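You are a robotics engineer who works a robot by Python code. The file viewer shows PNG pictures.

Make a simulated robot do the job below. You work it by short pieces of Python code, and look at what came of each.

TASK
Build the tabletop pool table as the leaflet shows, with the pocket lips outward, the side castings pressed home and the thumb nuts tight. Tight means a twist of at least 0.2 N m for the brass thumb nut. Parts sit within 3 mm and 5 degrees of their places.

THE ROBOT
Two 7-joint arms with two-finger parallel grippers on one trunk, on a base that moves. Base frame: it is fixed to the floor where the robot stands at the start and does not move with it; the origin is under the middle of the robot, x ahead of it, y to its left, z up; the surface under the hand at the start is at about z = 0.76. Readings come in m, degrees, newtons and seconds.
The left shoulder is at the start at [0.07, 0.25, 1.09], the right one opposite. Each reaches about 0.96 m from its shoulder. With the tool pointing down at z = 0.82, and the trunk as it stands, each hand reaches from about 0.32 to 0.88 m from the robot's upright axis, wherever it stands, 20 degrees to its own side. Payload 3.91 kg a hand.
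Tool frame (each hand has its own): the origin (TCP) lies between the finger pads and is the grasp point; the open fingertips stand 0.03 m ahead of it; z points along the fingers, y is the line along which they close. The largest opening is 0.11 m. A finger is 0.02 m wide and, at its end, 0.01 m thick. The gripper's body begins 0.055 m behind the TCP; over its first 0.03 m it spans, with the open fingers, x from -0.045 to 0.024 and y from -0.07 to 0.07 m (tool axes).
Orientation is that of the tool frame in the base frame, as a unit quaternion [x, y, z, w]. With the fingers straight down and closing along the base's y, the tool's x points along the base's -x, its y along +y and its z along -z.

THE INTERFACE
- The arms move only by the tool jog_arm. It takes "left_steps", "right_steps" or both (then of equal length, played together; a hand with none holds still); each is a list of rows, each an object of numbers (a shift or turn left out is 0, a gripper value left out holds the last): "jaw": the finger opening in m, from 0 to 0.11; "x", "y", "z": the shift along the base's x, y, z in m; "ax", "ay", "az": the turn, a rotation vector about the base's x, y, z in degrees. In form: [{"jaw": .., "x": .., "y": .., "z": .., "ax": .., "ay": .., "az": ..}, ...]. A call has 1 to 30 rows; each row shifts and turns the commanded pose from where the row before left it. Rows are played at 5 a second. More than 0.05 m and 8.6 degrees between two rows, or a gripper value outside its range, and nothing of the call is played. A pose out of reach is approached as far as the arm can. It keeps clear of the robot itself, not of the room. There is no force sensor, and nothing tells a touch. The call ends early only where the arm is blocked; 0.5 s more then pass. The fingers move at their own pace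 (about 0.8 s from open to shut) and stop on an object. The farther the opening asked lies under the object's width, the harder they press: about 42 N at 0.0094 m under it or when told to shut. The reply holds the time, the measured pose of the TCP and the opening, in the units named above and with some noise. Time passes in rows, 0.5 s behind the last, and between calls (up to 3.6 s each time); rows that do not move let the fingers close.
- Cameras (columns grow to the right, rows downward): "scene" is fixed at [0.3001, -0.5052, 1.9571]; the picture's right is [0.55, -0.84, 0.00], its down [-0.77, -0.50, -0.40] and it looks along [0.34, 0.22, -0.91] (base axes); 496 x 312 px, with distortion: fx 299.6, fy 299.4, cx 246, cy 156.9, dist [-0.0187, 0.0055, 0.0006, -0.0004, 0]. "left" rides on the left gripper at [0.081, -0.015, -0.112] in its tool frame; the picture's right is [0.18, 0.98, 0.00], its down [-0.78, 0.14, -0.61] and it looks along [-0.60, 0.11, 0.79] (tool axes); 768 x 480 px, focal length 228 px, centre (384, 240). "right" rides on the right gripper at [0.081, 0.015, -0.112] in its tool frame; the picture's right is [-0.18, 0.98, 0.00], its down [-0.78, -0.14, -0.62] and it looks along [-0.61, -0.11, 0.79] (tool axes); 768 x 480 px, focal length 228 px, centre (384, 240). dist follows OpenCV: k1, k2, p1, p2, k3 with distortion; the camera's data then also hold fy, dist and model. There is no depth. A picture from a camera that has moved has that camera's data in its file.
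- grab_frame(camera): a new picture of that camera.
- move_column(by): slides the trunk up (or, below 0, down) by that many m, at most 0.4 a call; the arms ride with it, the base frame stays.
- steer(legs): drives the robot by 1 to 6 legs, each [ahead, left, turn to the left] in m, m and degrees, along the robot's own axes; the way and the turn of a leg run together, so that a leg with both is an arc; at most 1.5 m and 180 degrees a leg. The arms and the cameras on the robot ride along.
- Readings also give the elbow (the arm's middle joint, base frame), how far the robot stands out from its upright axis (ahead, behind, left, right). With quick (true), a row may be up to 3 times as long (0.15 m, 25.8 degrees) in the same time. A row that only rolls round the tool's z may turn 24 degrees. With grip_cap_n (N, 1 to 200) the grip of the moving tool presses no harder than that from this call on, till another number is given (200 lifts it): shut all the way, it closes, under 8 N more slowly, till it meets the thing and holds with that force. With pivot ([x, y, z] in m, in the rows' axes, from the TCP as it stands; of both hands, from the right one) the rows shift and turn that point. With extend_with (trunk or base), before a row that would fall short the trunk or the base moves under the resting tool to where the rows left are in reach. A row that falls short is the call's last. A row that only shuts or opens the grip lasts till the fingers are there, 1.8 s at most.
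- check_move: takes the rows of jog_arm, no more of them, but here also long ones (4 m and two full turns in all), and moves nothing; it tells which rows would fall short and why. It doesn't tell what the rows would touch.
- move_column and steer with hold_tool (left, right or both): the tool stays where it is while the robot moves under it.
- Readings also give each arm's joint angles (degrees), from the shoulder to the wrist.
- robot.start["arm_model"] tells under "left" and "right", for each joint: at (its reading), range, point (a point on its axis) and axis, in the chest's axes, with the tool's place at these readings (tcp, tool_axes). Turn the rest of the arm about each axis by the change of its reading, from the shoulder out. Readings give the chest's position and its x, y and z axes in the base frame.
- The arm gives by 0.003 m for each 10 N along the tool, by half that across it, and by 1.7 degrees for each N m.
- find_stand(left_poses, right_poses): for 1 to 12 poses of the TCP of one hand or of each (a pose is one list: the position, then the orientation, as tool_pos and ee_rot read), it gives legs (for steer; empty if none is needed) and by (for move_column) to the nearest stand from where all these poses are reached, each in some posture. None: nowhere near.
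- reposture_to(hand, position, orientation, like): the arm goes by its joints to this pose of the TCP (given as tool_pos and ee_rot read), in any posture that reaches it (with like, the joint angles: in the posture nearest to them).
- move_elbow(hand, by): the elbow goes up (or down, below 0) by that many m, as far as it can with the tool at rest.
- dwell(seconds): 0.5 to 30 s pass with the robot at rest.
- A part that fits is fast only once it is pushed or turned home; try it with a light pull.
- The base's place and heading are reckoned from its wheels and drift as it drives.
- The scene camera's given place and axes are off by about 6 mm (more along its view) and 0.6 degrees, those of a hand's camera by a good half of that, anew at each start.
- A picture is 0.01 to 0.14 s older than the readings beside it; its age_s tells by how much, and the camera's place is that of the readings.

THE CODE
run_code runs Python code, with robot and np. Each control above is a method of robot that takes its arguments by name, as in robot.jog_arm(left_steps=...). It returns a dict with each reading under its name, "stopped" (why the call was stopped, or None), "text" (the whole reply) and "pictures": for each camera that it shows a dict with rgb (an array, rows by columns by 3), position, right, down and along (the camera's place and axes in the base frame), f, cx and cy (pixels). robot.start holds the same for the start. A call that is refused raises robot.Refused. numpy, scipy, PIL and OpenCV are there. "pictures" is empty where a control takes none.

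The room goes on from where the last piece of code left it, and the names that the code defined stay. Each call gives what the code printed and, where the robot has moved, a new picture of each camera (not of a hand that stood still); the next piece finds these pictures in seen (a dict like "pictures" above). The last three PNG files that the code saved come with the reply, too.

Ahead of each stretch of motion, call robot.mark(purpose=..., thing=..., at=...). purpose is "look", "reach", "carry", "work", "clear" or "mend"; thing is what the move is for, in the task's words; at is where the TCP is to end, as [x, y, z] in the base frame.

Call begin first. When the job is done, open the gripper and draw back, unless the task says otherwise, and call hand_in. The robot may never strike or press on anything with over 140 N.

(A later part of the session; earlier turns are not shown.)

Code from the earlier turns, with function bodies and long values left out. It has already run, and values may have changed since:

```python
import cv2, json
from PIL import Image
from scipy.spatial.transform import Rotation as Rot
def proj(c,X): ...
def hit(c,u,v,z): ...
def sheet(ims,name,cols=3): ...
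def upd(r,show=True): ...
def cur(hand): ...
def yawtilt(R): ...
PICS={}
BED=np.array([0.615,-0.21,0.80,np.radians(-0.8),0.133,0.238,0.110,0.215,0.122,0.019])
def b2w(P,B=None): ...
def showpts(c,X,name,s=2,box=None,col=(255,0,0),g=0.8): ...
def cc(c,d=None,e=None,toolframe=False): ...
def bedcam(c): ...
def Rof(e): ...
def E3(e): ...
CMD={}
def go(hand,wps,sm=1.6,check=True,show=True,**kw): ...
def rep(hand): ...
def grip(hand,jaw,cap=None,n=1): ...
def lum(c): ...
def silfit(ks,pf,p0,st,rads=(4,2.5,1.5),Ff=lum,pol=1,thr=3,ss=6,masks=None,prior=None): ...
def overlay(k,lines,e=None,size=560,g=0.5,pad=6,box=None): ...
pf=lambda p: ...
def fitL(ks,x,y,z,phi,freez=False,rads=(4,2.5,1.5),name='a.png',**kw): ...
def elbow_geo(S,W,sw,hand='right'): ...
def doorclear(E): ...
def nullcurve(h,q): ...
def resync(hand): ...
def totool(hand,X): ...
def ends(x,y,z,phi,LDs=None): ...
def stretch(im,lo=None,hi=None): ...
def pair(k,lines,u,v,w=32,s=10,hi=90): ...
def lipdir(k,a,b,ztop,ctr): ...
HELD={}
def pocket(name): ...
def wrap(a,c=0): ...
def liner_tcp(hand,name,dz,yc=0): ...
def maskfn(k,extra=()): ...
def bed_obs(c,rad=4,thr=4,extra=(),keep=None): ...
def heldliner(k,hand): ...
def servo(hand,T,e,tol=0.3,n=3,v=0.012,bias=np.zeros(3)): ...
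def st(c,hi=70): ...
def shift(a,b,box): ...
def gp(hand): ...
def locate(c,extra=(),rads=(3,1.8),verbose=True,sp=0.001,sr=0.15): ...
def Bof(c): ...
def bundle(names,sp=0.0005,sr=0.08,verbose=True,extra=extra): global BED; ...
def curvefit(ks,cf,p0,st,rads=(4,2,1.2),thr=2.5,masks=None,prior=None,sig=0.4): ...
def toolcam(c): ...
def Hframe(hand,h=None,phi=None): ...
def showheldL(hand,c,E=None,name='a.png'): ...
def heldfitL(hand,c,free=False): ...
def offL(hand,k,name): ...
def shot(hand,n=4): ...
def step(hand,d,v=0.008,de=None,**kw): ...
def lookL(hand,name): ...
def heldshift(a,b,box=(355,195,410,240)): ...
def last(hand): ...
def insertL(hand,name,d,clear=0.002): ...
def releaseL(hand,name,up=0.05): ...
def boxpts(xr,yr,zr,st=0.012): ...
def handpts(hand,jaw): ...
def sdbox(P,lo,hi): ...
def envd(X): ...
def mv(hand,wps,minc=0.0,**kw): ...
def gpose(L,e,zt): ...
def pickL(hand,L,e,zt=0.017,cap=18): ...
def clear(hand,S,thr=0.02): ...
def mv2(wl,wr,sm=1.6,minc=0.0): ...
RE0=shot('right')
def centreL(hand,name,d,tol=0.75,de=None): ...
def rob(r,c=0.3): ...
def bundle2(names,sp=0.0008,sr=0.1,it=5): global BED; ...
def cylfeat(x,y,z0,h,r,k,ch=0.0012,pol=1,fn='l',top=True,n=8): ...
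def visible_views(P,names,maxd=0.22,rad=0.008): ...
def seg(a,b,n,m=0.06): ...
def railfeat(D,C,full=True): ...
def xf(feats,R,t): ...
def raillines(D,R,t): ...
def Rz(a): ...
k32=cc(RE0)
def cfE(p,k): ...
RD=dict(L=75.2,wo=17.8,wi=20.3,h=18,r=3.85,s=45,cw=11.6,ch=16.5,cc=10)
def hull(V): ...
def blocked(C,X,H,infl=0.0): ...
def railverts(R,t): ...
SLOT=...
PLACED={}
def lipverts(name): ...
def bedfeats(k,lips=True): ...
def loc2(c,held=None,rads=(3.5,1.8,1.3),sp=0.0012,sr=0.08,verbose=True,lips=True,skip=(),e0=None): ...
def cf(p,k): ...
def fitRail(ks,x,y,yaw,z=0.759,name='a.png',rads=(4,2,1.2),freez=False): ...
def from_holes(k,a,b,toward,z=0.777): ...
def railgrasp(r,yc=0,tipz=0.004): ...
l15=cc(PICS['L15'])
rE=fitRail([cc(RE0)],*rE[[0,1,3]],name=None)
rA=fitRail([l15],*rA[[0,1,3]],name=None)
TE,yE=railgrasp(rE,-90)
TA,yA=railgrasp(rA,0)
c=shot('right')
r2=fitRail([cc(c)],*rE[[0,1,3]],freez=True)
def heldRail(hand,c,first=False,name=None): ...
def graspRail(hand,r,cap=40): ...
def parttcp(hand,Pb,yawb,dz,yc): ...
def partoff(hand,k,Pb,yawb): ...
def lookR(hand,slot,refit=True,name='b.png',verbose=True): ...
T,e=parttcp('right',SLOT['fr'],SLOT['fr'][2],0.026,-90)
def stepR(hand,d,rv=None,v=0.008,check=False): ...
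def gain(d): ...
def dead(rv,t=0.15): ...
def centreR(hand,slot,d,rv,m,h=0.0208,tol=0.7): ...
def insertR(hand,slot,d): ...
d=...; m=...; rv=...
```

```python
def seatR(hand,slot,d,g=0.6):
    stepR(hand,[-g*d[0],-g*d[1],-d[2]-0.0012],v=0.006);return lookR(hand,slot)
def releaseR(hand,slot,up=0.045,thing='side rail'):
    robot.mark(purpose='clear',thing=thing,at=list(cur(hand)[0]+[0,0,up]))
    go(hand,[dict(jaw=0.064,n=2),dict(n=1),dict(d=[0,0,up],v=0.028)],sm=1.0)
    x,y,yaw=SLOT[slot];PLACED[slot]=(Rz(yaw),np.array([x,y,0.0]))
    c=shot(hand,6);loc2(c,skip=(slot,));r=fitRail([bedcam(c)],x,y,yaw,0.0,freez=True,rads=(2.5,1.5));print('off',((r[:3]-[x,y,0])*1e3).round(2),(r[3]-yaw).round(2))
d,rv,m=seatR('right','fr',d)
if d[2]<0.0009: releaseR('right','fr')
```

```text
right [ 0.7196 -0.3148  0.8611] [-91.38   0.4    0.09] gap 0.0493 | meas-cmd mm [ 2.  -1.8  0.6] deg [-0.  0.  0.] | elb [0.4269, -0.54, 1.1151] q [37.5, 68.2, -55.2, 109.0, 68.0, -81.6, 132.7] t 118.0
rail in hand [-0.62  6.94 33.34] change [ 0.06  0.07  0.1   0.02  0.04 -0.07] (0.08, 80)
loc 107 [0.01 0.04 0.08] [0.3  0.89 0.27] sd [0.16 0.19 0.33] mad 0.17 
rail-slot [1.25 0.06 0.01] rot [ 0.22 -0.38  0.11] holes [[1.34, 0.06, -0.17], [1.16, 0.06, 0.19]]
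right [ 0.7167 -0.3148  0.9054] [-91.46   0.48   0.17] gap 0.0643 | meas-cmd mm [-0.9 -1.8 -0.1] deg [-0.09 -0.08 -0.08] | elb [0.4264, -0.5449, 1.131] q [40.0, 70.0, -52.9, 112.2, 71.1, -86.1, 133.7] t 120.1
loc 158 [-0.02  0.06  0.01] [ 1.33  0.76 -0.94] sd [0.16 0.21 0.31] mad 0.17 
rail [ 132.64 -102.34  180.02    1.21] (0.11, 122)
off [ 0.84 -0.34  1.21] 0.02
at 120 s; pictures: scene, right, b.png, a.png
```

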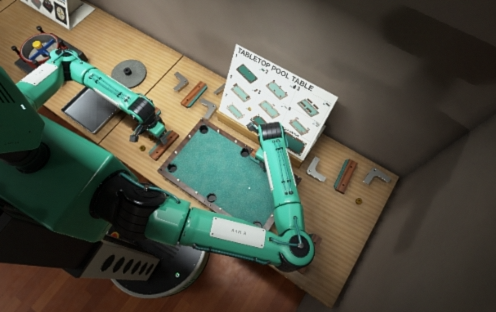

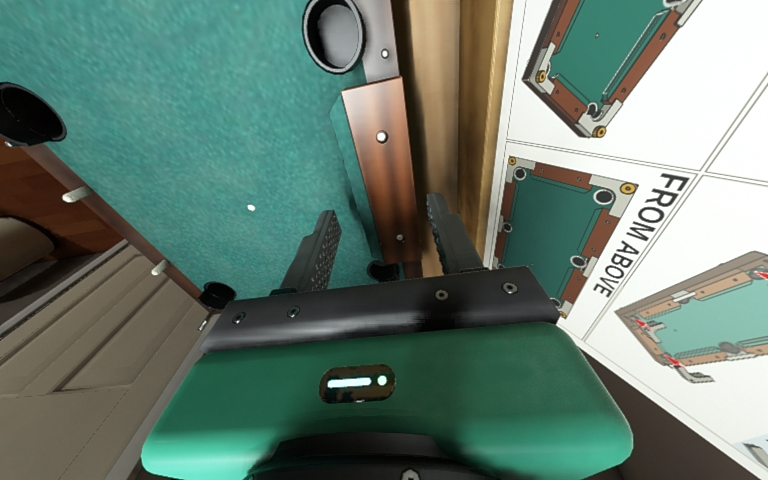

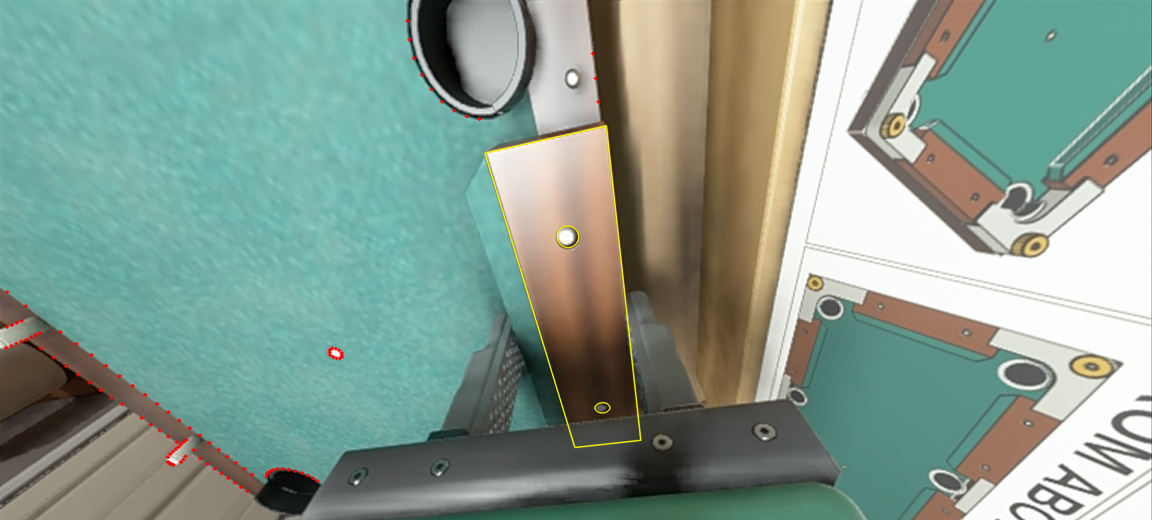

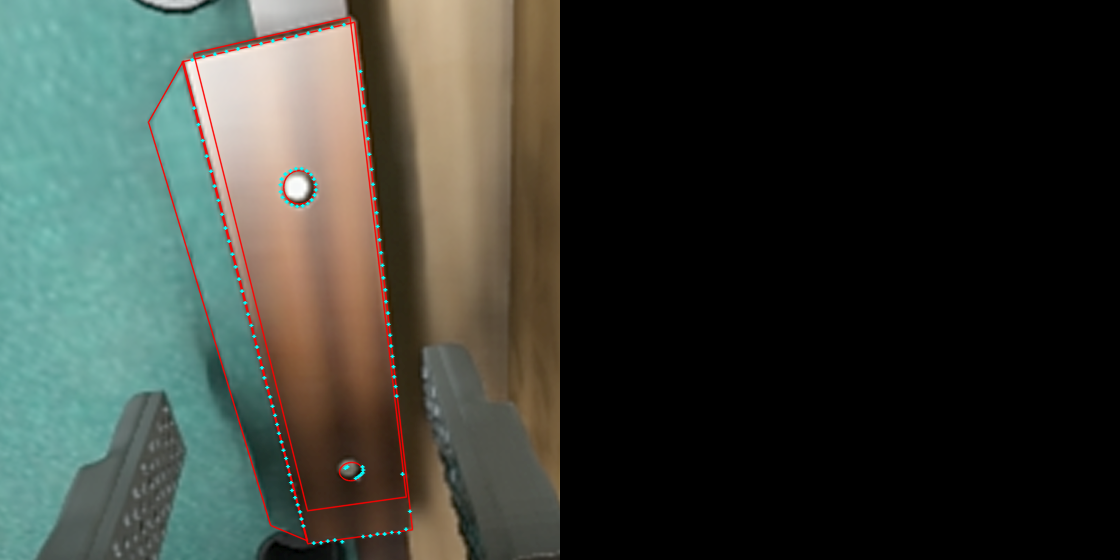

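```python
PLACED['fr']=(Rz(180),np.array([0.1321,-0.1022,0.0003]))
c=shot('left');loc2(c);rA=fitRail([cc(c,e=np.zeros(6))],*rA[[0,1,3]],name=None,freez=True);rA=fitRail([cc(c,e=np.zeros(6))],*rA[[0,1,3]],name=None)
rD=np.array([0.5129,-0.6284,0.759,89.8])
TA,yA=railgrasp(rA,0);TD,yD=railgrasp(rD,0);print(TA,yA,TD,yD)
robot.mark(purpose='reach',thing='side rail',at=list(TA))
mv2([dict(p=TA+[0,0,0.035],e=yA,v=0.02),dict(p=TA+[0,0,0.001],v=0.015)],[dict(p=[0.66,-0.40,0.925],e=-65),dict(p=[0.54,-0.57,0.91],e=-12),dict(p=TD+[0,0,0.065],e=yD,jaw=0.066,v=0.03)])
c=shot('left');r2=fitRail([cc(c)],*rA[[0,1,3]],freez=True);print('offset',(totool('left',r2[:3]+Rz(r2[3]).apply([0.007,0,0]))*1e3).round(1))
```

```text
loc 102 [ 0.04 -0.01  0.04] [-0.03 -0.51  0.42] sd [0.15 0.22 0.37] mad 0.12 
rail [570.44 119.37  86.45 758.05] (0.09, 145)
rail [570.28 119.33  86.46] (0.19, 146)
[0.57071051 0.12631858 0.793     ] -3.5387698767272013 [ 0.51292443 -0.62140004  0.793     ] -0.20000000000004547
clear: {'tip-bench': (6.0, 6)} of 7
clear: {'elbow-door': (23.7, 9)} of 16
left [0.5708 0.1251 0.7944] [-3.67  0.12 -0.23] gap 0.0657 | meas-cmd mm [ 0.1 -1.2  0.4] deg [-0.23 -0.11 -0.13] | elb [0.5453, 0.496, 1.0356] q [57.5, 25.6, -97.7, 115.4, 53.8, -83.8, 85.4] t 123.7
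right [ 0.5136 -0.6204  0.8582] [ 0.   -0.    0.11] gap 0.0662 | meas-cmd mm [0.7 1.  0.2] deg [ 0.11 -0.    0.2 ] | elb [0.2704, -0.5725, 1.3313] q [30.2, 108.3, -80.4, 100.9, 101.5, -40.2, -6.3] t 123.7
rail [570.73 118.86  86.37 757.05] (0.17, 104)
offset [-0.2  0.9 37.3]
at 124 s; pictures: scene, right, left, a.png
```

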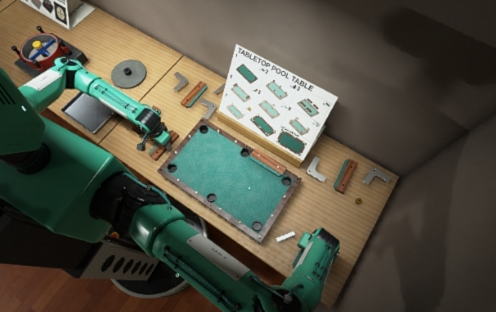

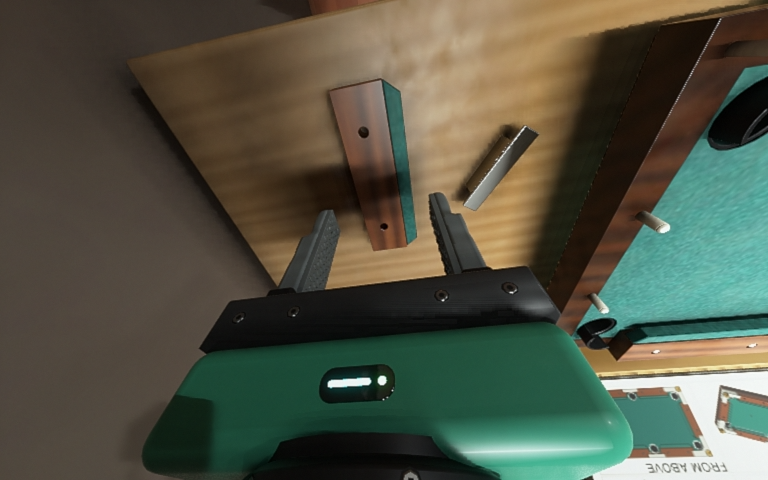

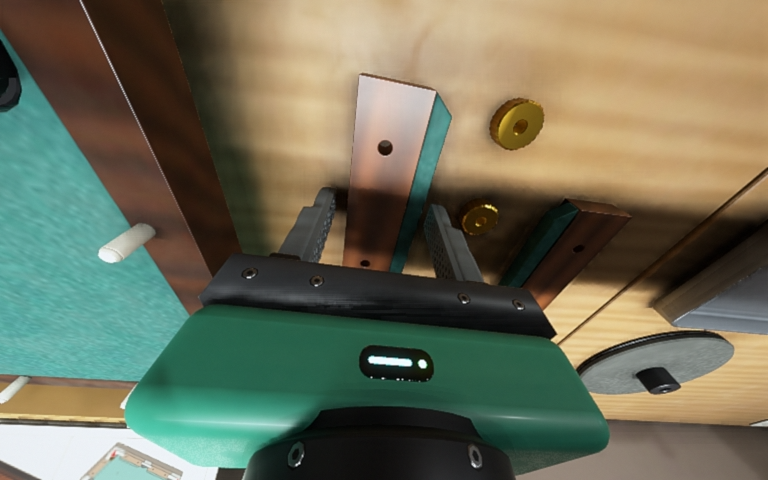

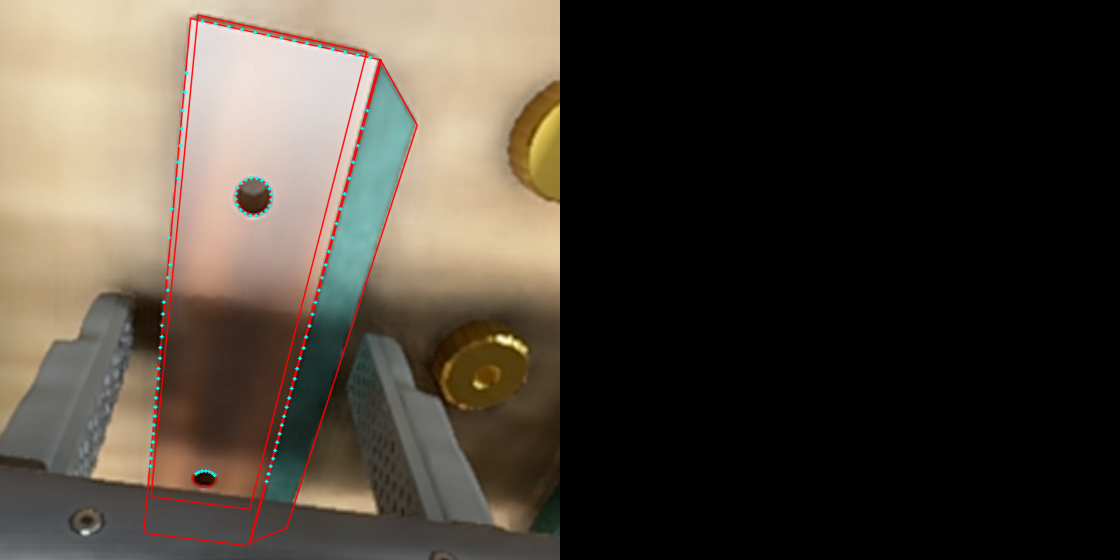

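```python
graspRail('left',r2)
T,e=parttcp('left',SLOT['nl'],SLOT['nl'][2],0.026,-90);print(T,e)
robot.mark(purpose='carry',thing='side rail',at=list(T-[0,0,0.026]))
mv('left',[dict(d=[0,0,0.04],v=0.025),dict(p=[0.565,0.115,0.915]),dict(p=[0.52,-0.01,0.925],e=-55),dict(p=T+[0.004,0.008,0.028],e=e),dict(p=T+[0,0,0.018],v=0.02),dict(p=T,v=0.012)])
d,rv,m=lookR('left','nl',verbose=2)
```

```text
left [0.571  0.1249 0.7939] [-3.67  0.12 -0.23] gap 0.0492 | meas-cmd mm [ 0.3 -1.4 -0.1] deg [-0.23 -0.11 -0.13] | elb [0.5477, 0.4936, 1.0361] q [57.5, 25.6, -97.6, 115.3, 53.8, -83.8, 85.3] t 124.8
rail in hand [ 0.21 -6.98 36.77] change [ 0.26  0.02 -0.1   0.02 -0.05  0.09] (0.18, 93)
[ 0.4735831  -0.10562201  0.89077637] [-91.2    0.08  -0.2 ]
clear: {'tip-bench': (5.8, 0)} of 20
left [ 0.475  -0.1057  0.8901] [-90.81   0.33  -0.16] gap 0.0492 | meas-cmd mm [ 1.4 -0.1 -0.7] deg [-0.25 -0.04  0.39] | elb [0.6168, 0.2378, 1.0988] q [69.9, -12.4, -102.1, 105.9, 68.9, -88.0, 25.1] t 128.9
rail in hand [ 0.24 -7.08 36.52] change [ 0.02 -0.1  -0.25  0.02  0.15 -0.16] (0.15, 92)
loc 196 [-0.04 -0.03 -0.03] [0.42 0.69 0.49] sd [0.12 0.15 0.28] mad 0.24 {'cloth': (83, 0.26), 'd0': (22, 0.16), 'd1': (22, 0.18), 'd8': (20, 0.21), 'frame': (30, 0.22), 'fr': (19, 0.78)}
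rail-slot [ 1.78  0.41 26.06] rot [-0.14 -0.05  0.51] holes [[1.38, 0.42, 25.95], [2.19, 0.4, 26.16]]
at 129 s; pictures: scene, left, a.png, b.png
```

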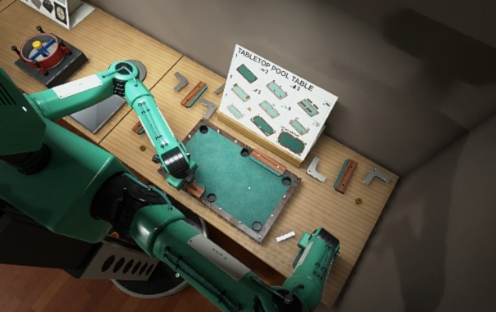

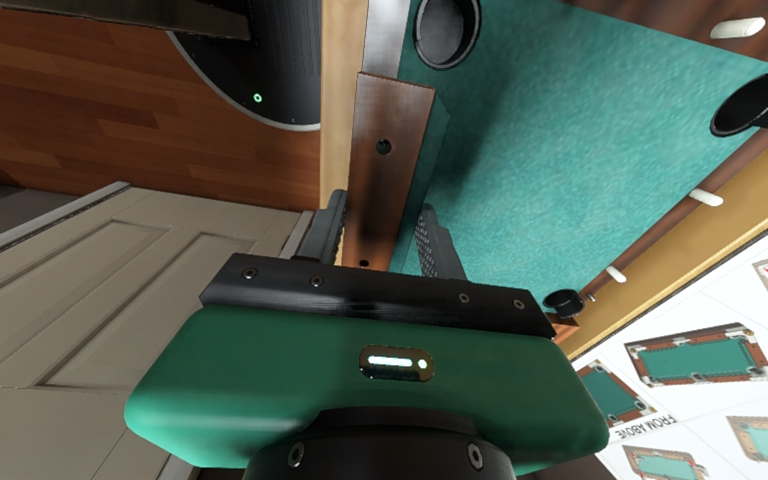

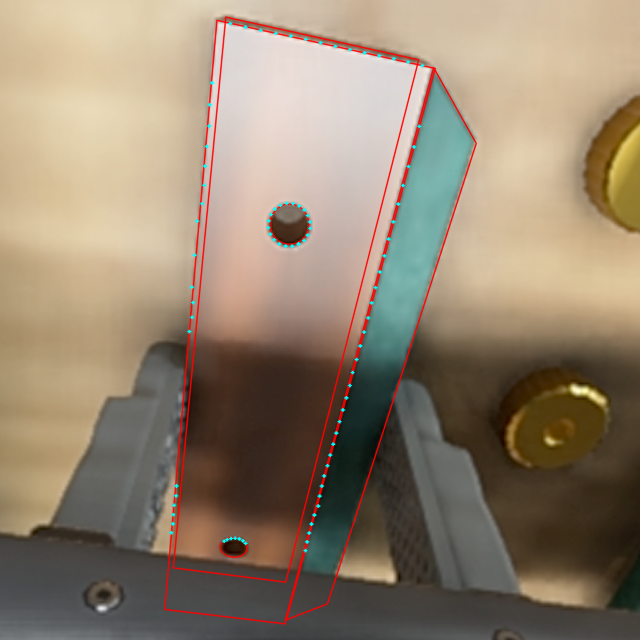

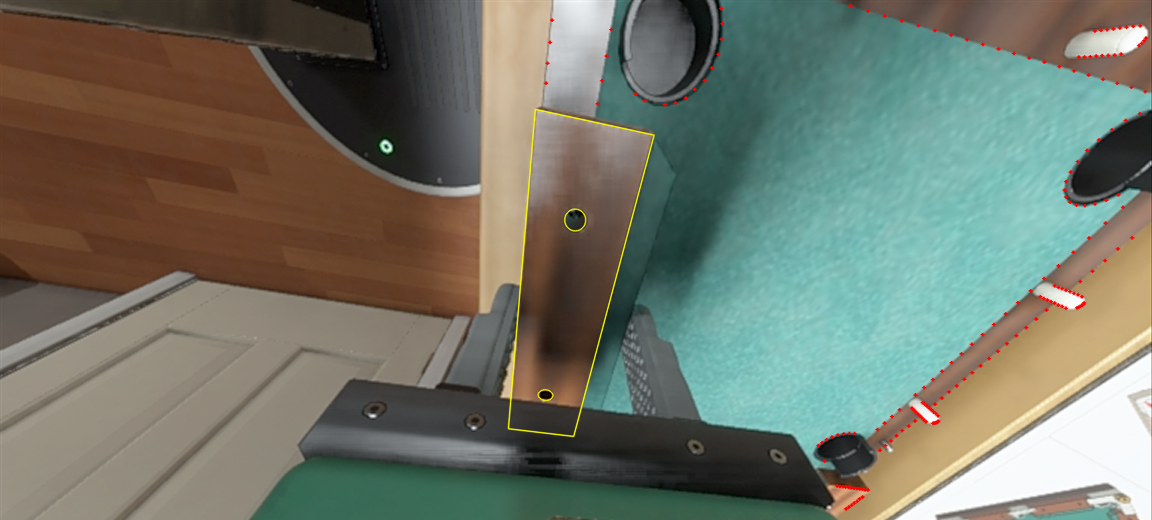

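```python
def placeR(hand,slot,d,rv,m,thing='side rail'):
    d,rv,m=centreR(hand,slot,d,rv,m)
    assert m<0.95
    d,rv,m=insertR(hand,slot,d)
    assert d[2]<0.0125 and abs(rv[:2]).max()<1.2
    d,rv,m=seatR(hand,slot,d)
    assert d[2]<0.0012
    releaseR(hand,slot,thing=thing)
placeR('left','nl',d,rv,m)
```

```text
left [ 0.4737 -0.105   0.8869] [-91.46   0.25  -0.24] gap 0.0492 | meas-cmd mm [0.  1.  2.1] deg [ 0.09  0.08 -0.24] | elb [0.6174, 0.2375, 1.0951] q [69.7, -12.4, -102.6, 105.9, 68.7, -87.7, 24.7] t 129.6
rail in hand [ 0.28 -7.1  36.48] change [ 0.04 -0.02 -0.03  0.01  0.06 -0.  ] (0.16, 93)
loc 191 [-0.12 -0.07  0.1 ] [0.16 0.51 0.06] sd [0.12 0.14 0.3 ] mad 0.25 
rail-slot [ 0.17  1.04 22.46] rot [-0.08 -0.   -0.  ] holes [[0.18, 1.04, 22.4], [0.17, 1.04, 22.53]]
left [ 0.4735 -0.1048  0.884 ] [-91.46   0.17  -0.32] gap 0.0492 | meas-cmd mm [-0.1  1.  -0.7] deg [0.09 0.08 0.  ] | elb [0.6178, 0.2379, 1.0997] q [69.5, -12.5, -102.8, 105.6, 68.5, -87.5, 24.6] t 130.4
rail in hand [ 0.29 -7.1  36.48] change [ 0.01  0.   -0.01  0.01 -0.   -0.01] (0.15, 94)
loc 185 [-0.15 -0.11  0.12] [ 0.38 -0.4   0.5 ] sd [0.12 0.15 0.3 ] mad 0.25 
rail-slot [ 0.17  0.36 20.02] rot [-0.03  0.05  0.02] holes [[0.15, 0.36, 19.99], [0.18, 0.36, 20.04]]
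left [ 0.4719 -0.1062  0.8735] [-91.46   0.16  -0.16] gap 0.0492 | meas-cmd mm [-1.5 -1.2 -0.5] deg [ 0.   -0.16  0.  ] | elb [0.6139, 0.2365, 1.0891] q [68.8, -12.7, -103.7, 104.8, 67.7, -86.9, 24.4] t 131.5
rail in hand [ 0.31 -7.11 36.42] change [ 0.02 -0.01 -0.05  0.01  0.04 -0.  ] (0.15, 91)
loc 169 [-0.14 -0.1   0.07] [0.73 0.67 1.05] sd [0.1  0.14 0.28] mad 0.23 
rail-slot [-1.    0.07 10.1 ] rot [ 0.02 -0.09 -0.02] holes [[-0.98, 0.07, 10.12], [-1.02, 0.07, 10.08]]
left [ 0.4723 -0.1069  0.8636] [-91.46   0.16  -0.16] gap 0.0492 | meas-cmd mm [-0.2 -0.7  1.4] deg [-0.  0.  0.] | elb [0.6146, 0.236, 1.0867] q [68.0, -12.6, -104.7, 104.1, 66.7, -86.1, 24.1] t 132.4
rail in hand [ 0.38 -7.1  36.58] change [ 0.07  0.    0.15 -0.01  0.17  0.  ] (0.15, 81)
loc 141 [-0.19 -0.1   0.08] [0.36 1.3  0.48] sd [0.09 0.14 0.28] mad 0.25 
rail-slot [-0.96  0.03 -0.52] rot [ 0.15 -0.1  -0.01] holes [[-0.95, 0.03, -0.4], [-0.97, 0.03, -0.64]]
left [ 0.4731 -0.106   0.9087] [-91.46   0.09  -0.4 ] gap 0.0638 | meas-cmd mm [0.6 0.2 1.5] deg [0.08 0.24 0.  ] | elb [0.6219, 0.2382, 1.1097] q [71.3, -12.7, -100.7, 106.9, 70.9, -89.1, 25.3] t 134.4
loc 209 [-0.11 -0.06  0.12] [ 0.21  1.26 -0.53] sd [0.13 0.15 0.28] mad 0.23 
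rail [-132.72  101.81   -0.05    0.91] (0.16, 134)
off [-0.92 -0.19  0.91] -0.05
at 134 s; pictures: scene, left, b.png, a.png
```

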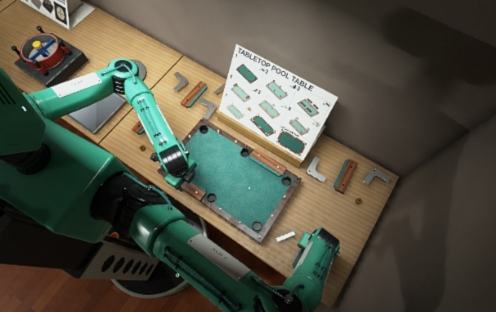

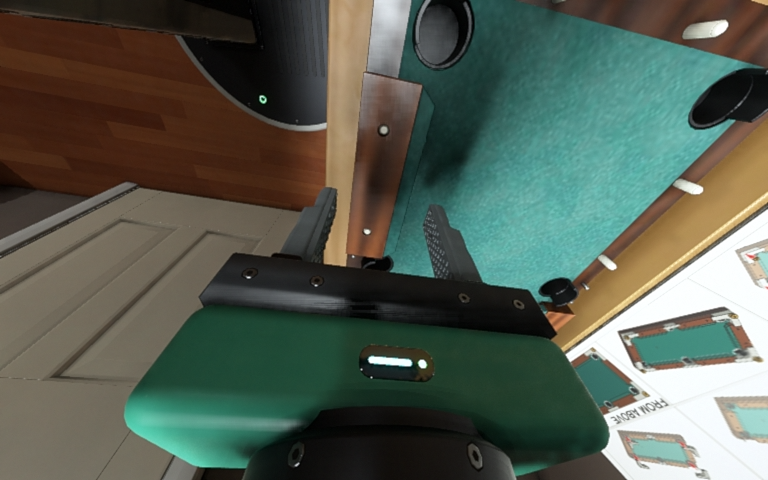

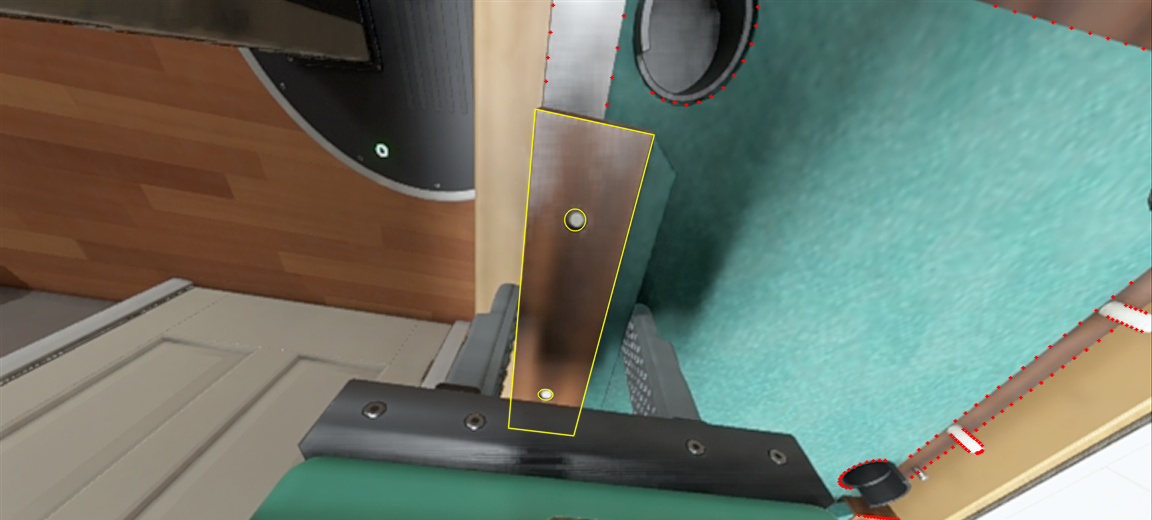

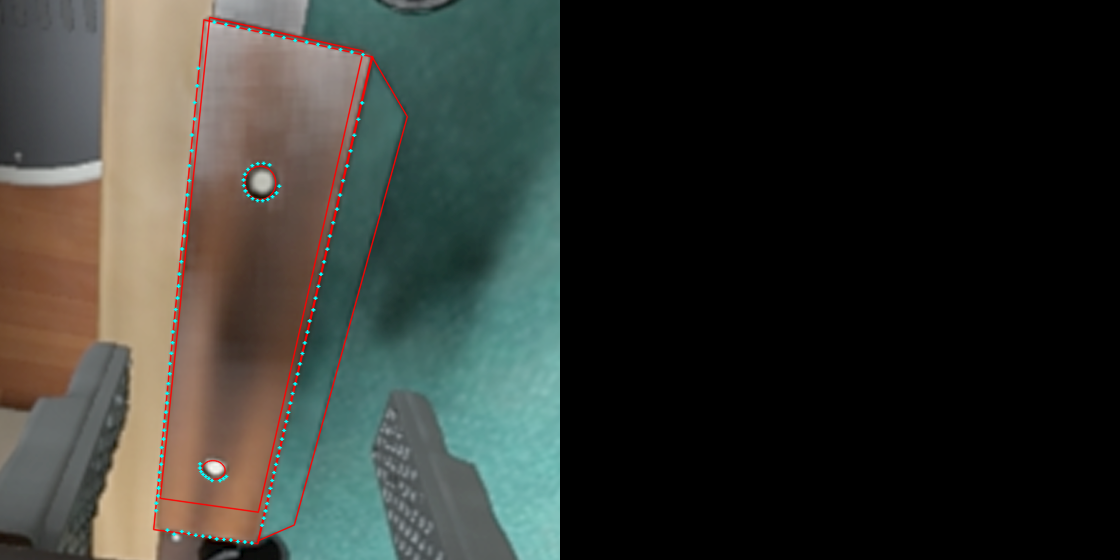

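```python
PLACED['nl']=(Rz(0),np.array([-0.1324,0.1019,0.0003]))
c=shot('right');rD=fitRail([cc(c)],*rD[[0,1,3]],name=None)
l16=cc(PICS['L16'],e=np.zeros(6));rB=fitRail([l16],*from_holes(l16,(526,203),(488.5,268),-90),name='b.png')
TD,yD=railgrasp(rD,0);TB,yB=railgrasp(rB,0);print(TD,yD,TB,yB)
robot.mark(purpose='reach',thing='side rail',at=list(TD))
mv2([dict(p=[0.51,-0.02,0.925],e=-70),dict(p=[0.60,0.2,0.91],e=-12),dict(p=TB+[0,0,0.06],e=yB,jaw=0.066,v=0.03)],[dict(p=TD+[0,0,0.03],e=yD,v=0.02),dict(p=TD+[0,0,0.0005],v=0.015)])
c=shot('right');r2=fitRail([cc(c)],*rD[[0,1,3]],freez=True);print('offset',(totool('right',r2[:3]+Rz(r2[3]).apply([0.007,0,0]))*1e3).round(1))
LB0=shot('left')
```

```text
rail [ 514.31 -627.18   89.72] (0.14, 144)
rail [624.86 272.7  -91.6 ] (0.18, 103)
[ 0.51434264 -0.62017831  0.793     ] -0.27591570097979456 [0.62466254 0.26569964 0.793     ] -1.60197158870821
clear: {} of 16
clear: {'elbow-door': (19.9, 4), 'tip-bench': (5.5, 6)} of 7
left [0.6233 0.2638 0.8536] [-1.72  0.11  0.35] gap 0.0661 | meas-cmd mm [-1.4 -1.9  0.6] deg [ 0.34 -0.12 -0.12] | elb [0.4918, 0.6071, 1.1093] q [64.3, 45.5, -92.3, 119.8, 63.5, -81.7, 70.2] t 138.2
right [ 0.5142 -0.6205  0.7926] [-0.57  0.12 -0.11] gap 0.0662 | meas-cmd mm [-0.1 -0.3 -0.9] deg [-0.11 -0.11 -0.3 ] | elb [0.3012, -0.5834, 1.2841] q [27.6, 100.8, -83.3, 95.3, 98.6, -34.4, -3.9] t 138.2
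rail [ 513.74 -627.57   89.61  757.92] (0.14, 119)
offset [ 0.5 -0.  34.7]
at 138 s; pictures: scene, right, left, b.png, a.png
```

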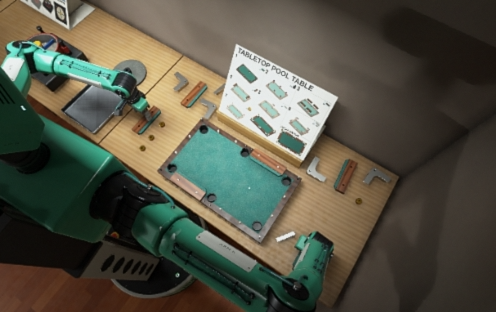

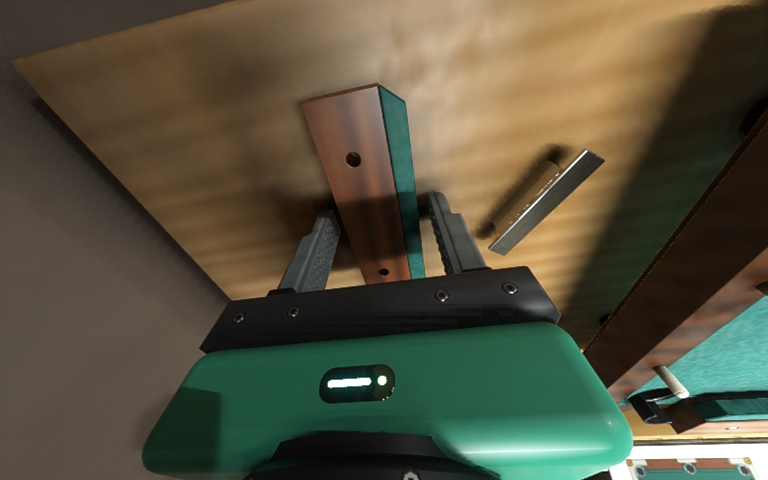

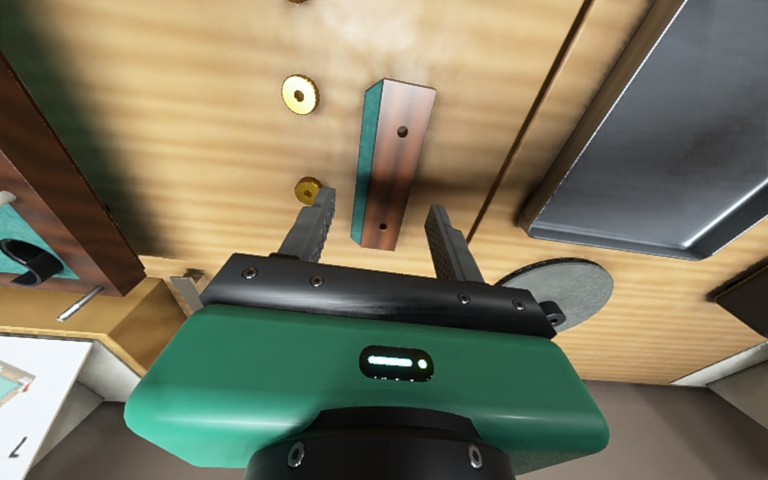

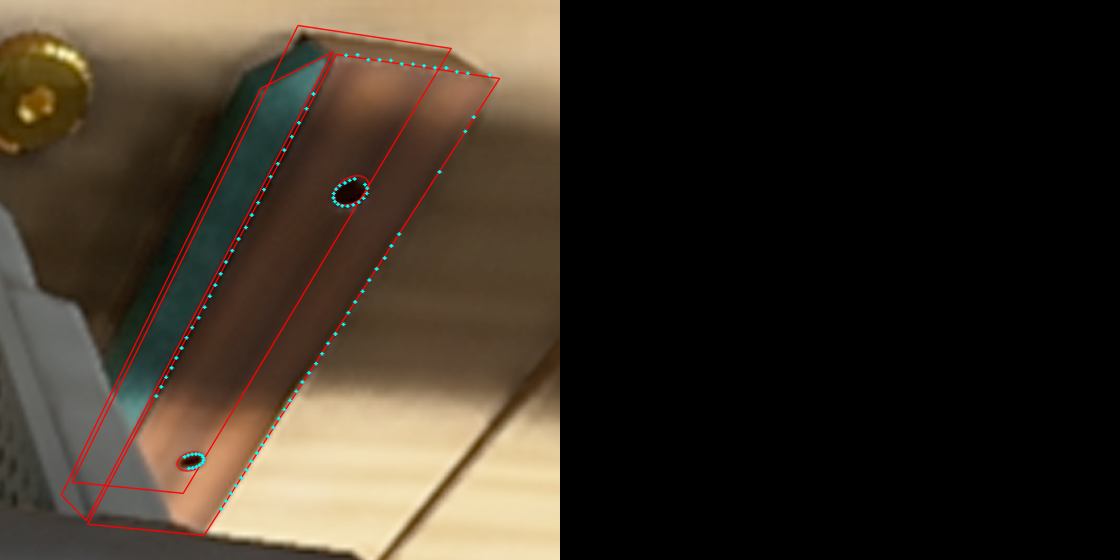

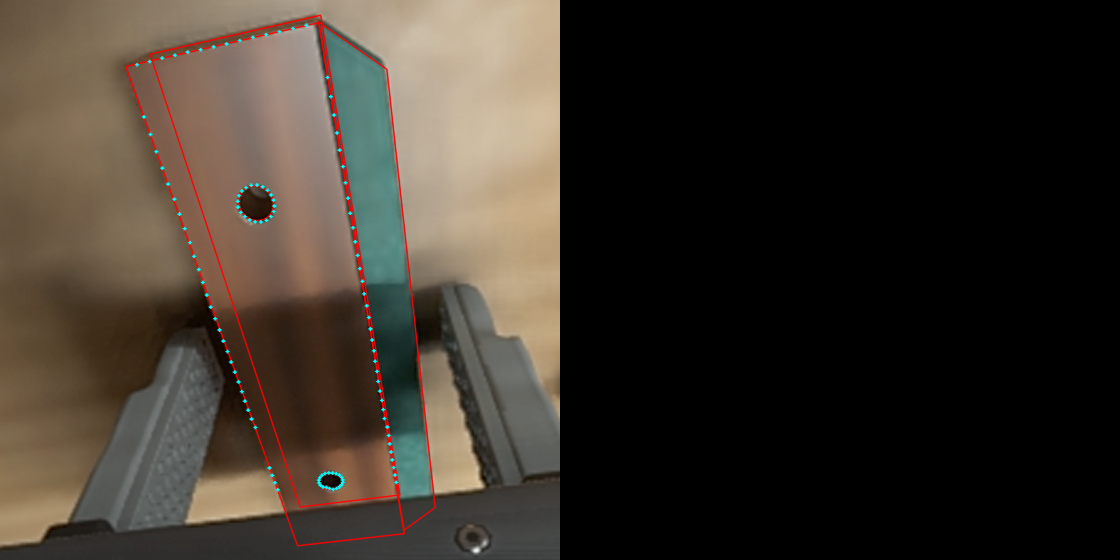

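```python
graspRail('right',r2)
T,e=parttcp('right',SLOT['nr'],SLOT['nr'][2],0.026,-90);print(T,e)
robot.mark(purpose='carry',thing='side rail',at=list(T-[0,0,0.026]))
upd(robot.move_column(by=0.115),False);rep('right')
mv('right',[dict(p=[0.505,-0.50,0.922],e=-35),dict(p=T+[0.002,-0.015,0.03],e=e),dict(p=T+[0,0,0.018],v=0.02),dict(p=T,v=0.012)])
d,rv,m=lookR('right','nr',verbose=2)
```

```text
right [ 0.5142 -0.6209  0.7924] [-0.57 -0.    0.  ] gap 0.049 | meas-cmd mm [-0.1 -0.7 -1.1] deg [ 0.   0.  -0.3] | elb [0.3013, -0.5814, 1.2877] q [27.7, 100.7, -83.3, 95.1, 99.0, -34.6, -4.3] t 139.2
rail in hand [ 0.03 -7.22 34.54] change [-0.36  0.28  0.06  0.02  0.05  0.19] (0.13, 112)
[ 0.46926236 -0.30941787  0.888569  ] [-91.24   0.05   0.01]
right [ 0.5144 -0.6225  0.9073] [-0.46  0.   -0.11] gap 0.049 | meas-cmd mm [  0.1  -2.3 113.8] deg [-0.11  0.   -0.18] | elb [0.299, -0.5834, 1.3992] q [29.5, 100.7, -84.8, 95.1, 98.7, -35.0, -4.3] t 141.1
clear: {'elbow-door': (21.3, 7)} of 17
right [ 0.4665 -0.3064  0.8891] [-90.97   0.17  -0.48] gap 0.049 | meas-cmd mm [-2.8  3.   0.5] deg [-0.11  0.5   0.27] | elb [0.3458, -0.5811, 1.3031] q [26.9, 85.0, -85.5, 133.0, 39.7, -55.6, 160.1] t 144.8
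rail in hand [ 0.16 -7.34 34.48] change [ 0.13 -0.13 -0.06 -0.01  0.16 -0.09] (0.12, 110)
loc 109 [ 0.03 -0.07 -0.06] [1.4  0.48 0.12] sd [0.12 0.2  0.31] mad 0.14 {'cloth': (34, 0.12), 'd9': (22, 0.11), 'frame': (20, 0.16), 'spot': (12, 0.36), 'fr': (21, 0.16)}
rail-slot [-1.75  3.56 26.77] rot [0.08 0.42 0.29] holes [[-1.98, 3.56, 26.82], [-1.52, 3.55, 26.71]]
at 145 s; pictures: scene, right, left, a.png, b.png
```

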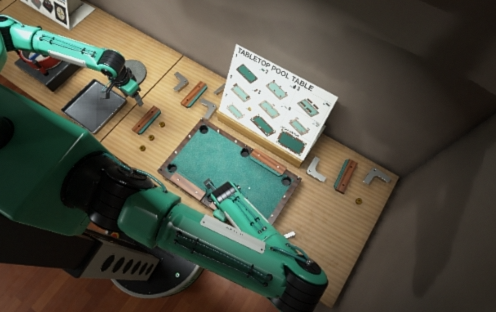

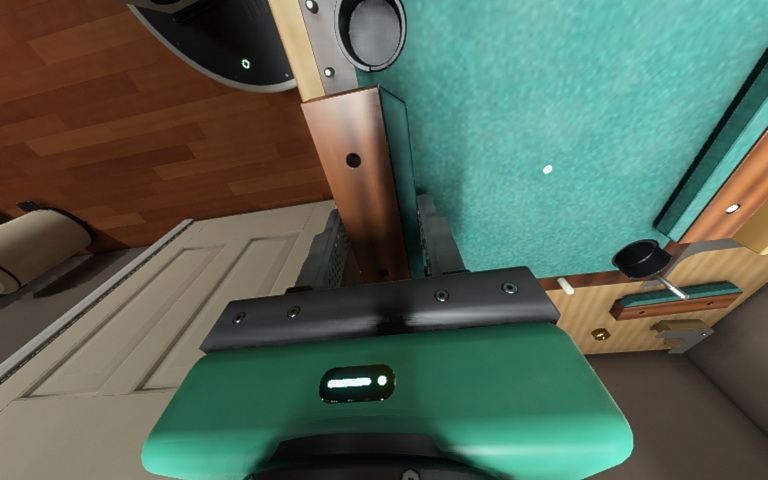

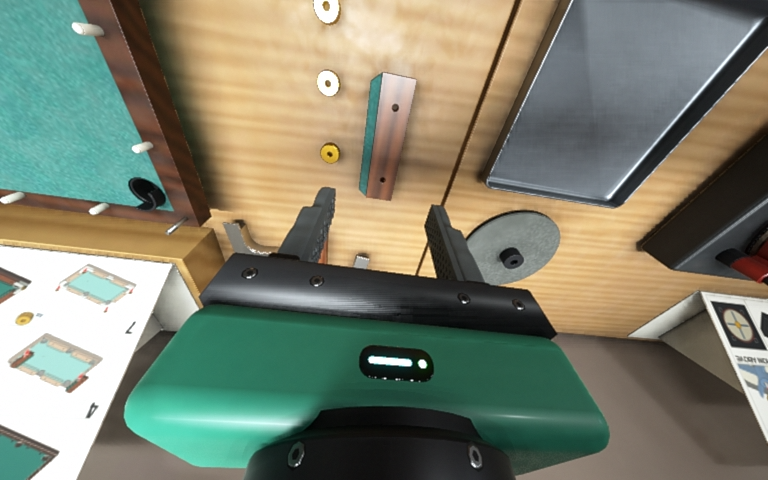

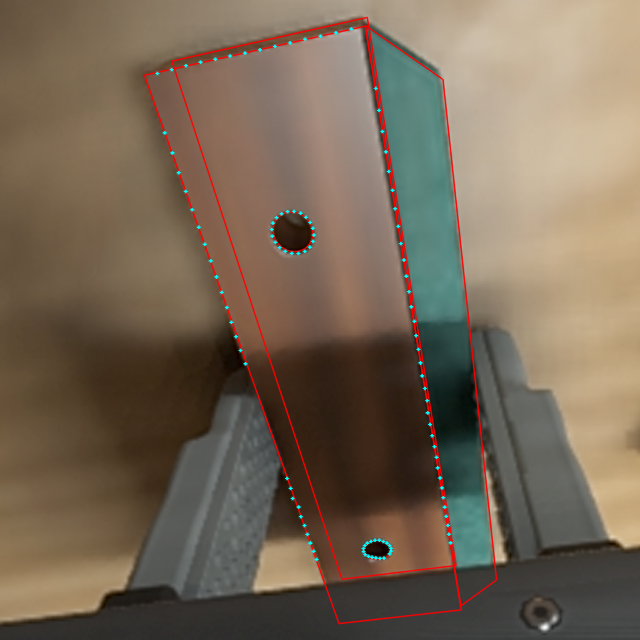

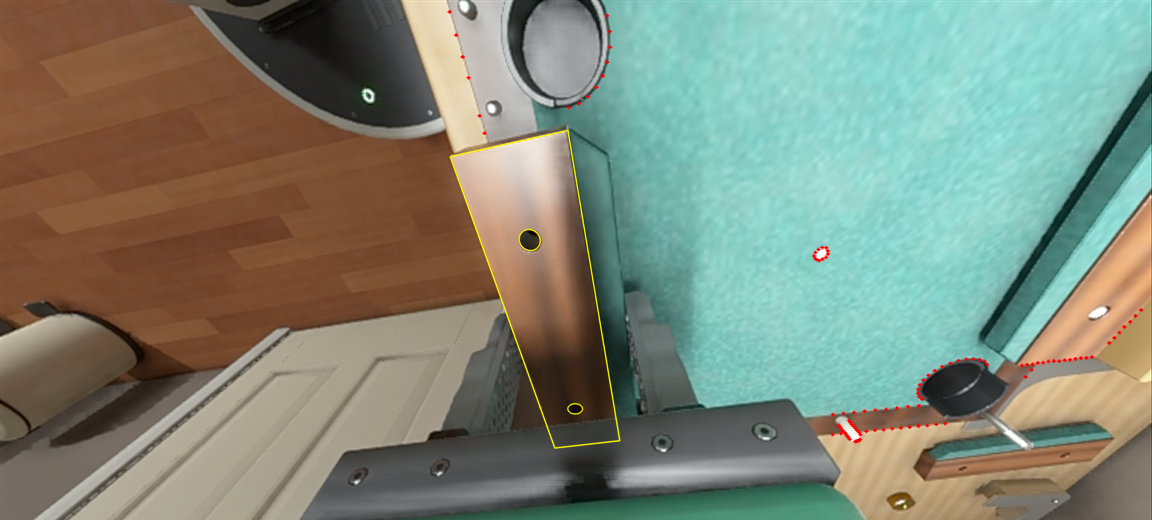

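```python
placeR('right','nr',d,rv,m)
```

```text
right [ 0.4694 -0.311   0.8831] [-91.46   0.24   0.25] gap 0.049 | meas-cmd mm [ 1.4 -1.5 -0. ] deg [-0.09 -0.39 -0.26] | elb [0.3494, -0.5793, 1.3019] q [26.5, 84.8, -85.6, 132.0, 38.6, -54.6, 160.8] t 145.7
rail in hand [ 0.18 -7.31 34.49] change [ 0.01  0.04  0.01 -0.05  0.06 -0.04] (0.17, 104)
loc 107 [ 0.02 -0.02 -0.05] [ 0.48  0.93 -0.28] sd [0.13 0.24 0.3 ] mad 0.14 
rail-slot [ 0.68 -0.57 20.26] rot [ 0.05 -0.32 -0.14] holes [[0.79, -0.58, 20.31], [0.57, -0.57, 20.22]]
right [ 0.4689 -0.3112  0.883 ] [-91.46   0.24   0.25] gap 0.049 | meas-cmd mm [ 0.  -0.6 -0.1] deg [ 0.   -0.25  0.  ] | elb [0.3494, -0.5796, 1.3032] q [26.4, 84.8, -85.6, 132.0, 38.5, -54.5, 160.9] t 146.3
rail in hand [ 0.2  -7.3  34.45] change [ 0.02  0.01 -0.04 -0.05  0.04 -0.01] (0.18, 98)
loc 107 [ 0.03 -0.01 -0.05] [ 0.55  1.26 -0.24] sd [0.12 0.21 0.29] mad 0.13 
rail-slot [ 0.26 -0.42 20.24] rot [ 0.09 -0.35 -0.14] holes [[0.37, -0.42, 20.32], [0.15, -0.41, 20.16]]
right [ 0.4692 -0.3096  0.8729] [-91.46   0.08   0.24] gap 0.049 | meas-cmd mm [0.5 1.3 0.1] deg [0.16 0.   0.  ] | elb [0.3532, -0.5771, 1.2932] q [25.7, 83.7, -85.9, 130.6, 37.6, -53.7, 161.2] t 147.4
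rail in hand [ 0.24 -7.3  34.44] change [ 0.04 -0.   -0.01 -0.04  0.04  0.  ] (0.17, 101)
loc 101 [-0.01 -0.02 -0.03] [ 0.32 -0.32 -0.94] sd [0.13 0.3  0.26] mad 0.15 
rail-slot [ 0.33 -0.28  9.46] rot [ 0.26 -0.4  -0.12] holes [[0.43, -0.28, 9.66], [0.24, -0.28, 9.25]]
right [ 0.4688 -0.3106  0.8619] [-91.46   0.24   0.08] gap 0.049 | meas-cmd mm [-0.2 -1.2 -0.3] deg [-0.16  0.16  0.  ] | elb [0.3544, -0.5749, 1.2851] q [25.1, 82.5, -86.1, 129.2, 36.8, -53.4, 161.6] t 148.3
rail in hand [ 0.25 -7.3  34.25] change [ 0.01  0.   -0.19 -0.06 -0.1   0.01] (0.16, 88)
loc 91 [ 0.01 -0.04 -0.01] [ 0.66  0.28 -0.2 ] sd [0.12 0.29 0.23] mad 0.11 
rail-slot [ 0.19 -0.75 -0.6 ] rot [ 0.02 -0.32 -0.11] holes [[0.27, -0.75, -0.57], [0.1, -0.75, -0.62]]
right [ 0.4698 -0.3129  0.906 ] [-91.62   0.08  -0.08] gap 0.0638 | meas-cmd mm [ 0.8 -3.5 -1.2] deg [ 0.01  0.32 -0.16] | elb [0.342, -0.5811, 1.3178] q [27.0, 87.6, -83.7, 134.8, 41.7, -55.5, 159.2] t 150.1
loc 131 [-0.01 -0.01  0.07] [0.86 1.28 0.44] sd [0.14 0.2  0.29] mad 0.12 
rail [-131.57 -101.81   -0.09    0.64] (0.12, 125)
off [0.23 0.19 0.64] -0.09
at 150 s; pictures: scene, right, b.png, a.png
```

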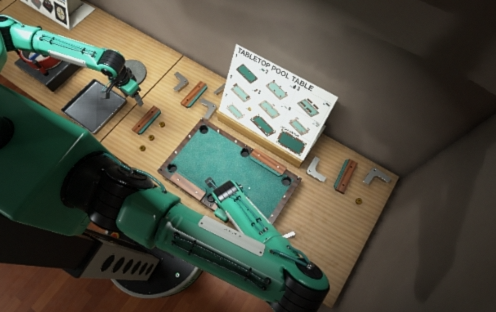

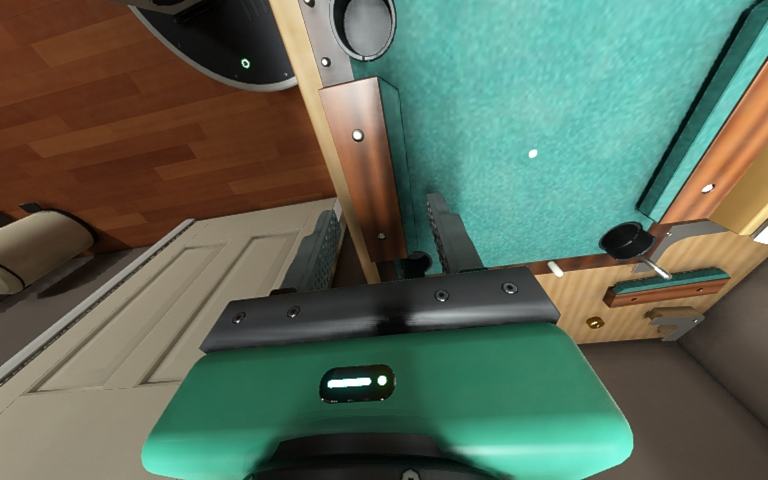

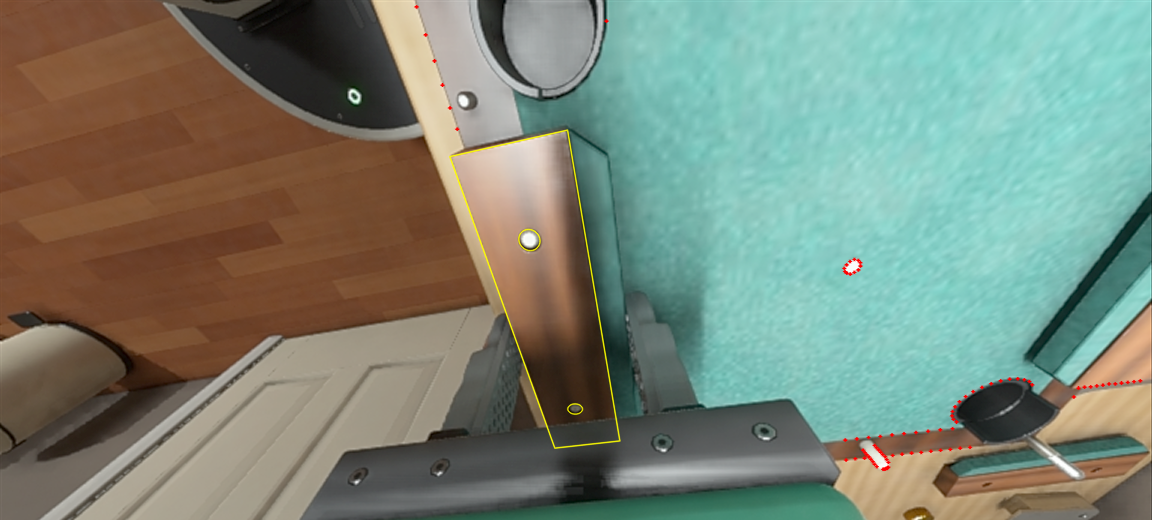

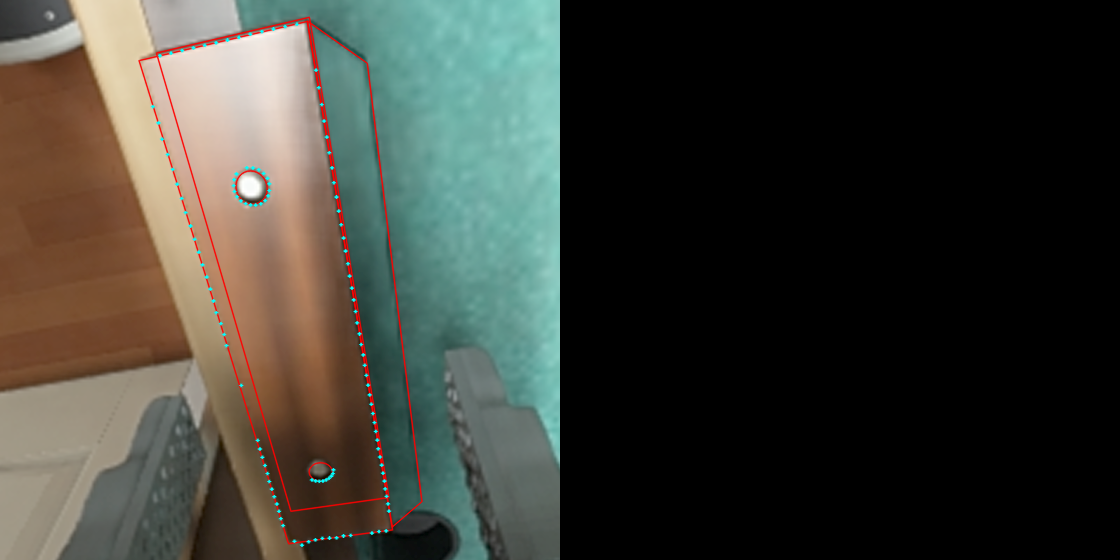

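```python
PLACED['nr']=(Rz(0),np.array([-0.1317,-0.1021,0.0003]))
rB=fitRail([cc(LB0)],*rB[[0,1,3]],name=None)
rF=fitRail([k32],*from_holes(k32,(509,139),(631,108),90),name=None)
TB,yB=railgrasp(rB,0);TF,yF=railgrasp(rF,0);print(TB,yB,TF,yF)
robot.mark(purpose='reach',thing='side rail',at=list(TB))
mv2([dict(p=TB+[0,0,0.035],e=yB),dict(p=TB,v=0.015)],[dict(p=[0.52,-0.35,0.935],e=-75),dict(p=TF+[-0.005,0,0.17],e=yF,jaw=0.066)])
c=shot('left');r2=fitRail([cc(c)],*rB[[0,1,3]],freez=True);print('offset',(totool('left',r2[:3]+Rz(r2[3]).apply([0.007,0,0]))*1e3).round(1))
```

```text
rail [625.99 272.51 -91.18] (0.3, 143)
rail [ 872.16 -614.34   94.22] (0.1, 148)
[0.62584201 0.26551139 0.793     ] -1.1779382829093095 [ 0.87164143 -0.60736309  0.793     ] 4.221305791302143
clear: {'tip-bench': (5.0, 8)} of 9
clear: {'elbow-door': (37.5, 2)} of 16
left [0.6226 0.2641 0.7928] [-0.8 -0.   0. ] gap 0.0661 | meas-cmd mm [-3.2 -1.4 -0.2] deg [0.   0.   0.38] | elb [0.4793, 0.5678, 1.1439] q [51.0, 38.7, -98.2, 100.5, 50.9, -66.2, 67.1] t 153.6
right [ 0.8674 -0.6022  0.9625] [4.36 0.35 0.1 ] gap 0.065 | meas-cmd mm [ 0.8  5.2 -0.5] deg [ 0.13 -0.34  0.14] | elb [0.5166, -0.4969, 1.2477] q [60.7, 58.4, -68.7, 41.9, 83.3, -75.7, -18.1] t 153.6
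rail [625.8  273.49 -91.25 756.93] (0.1, 84)
offset [-3.   2.4 35.9]
at 154 s; pictures: scene, right, left, a.png
```

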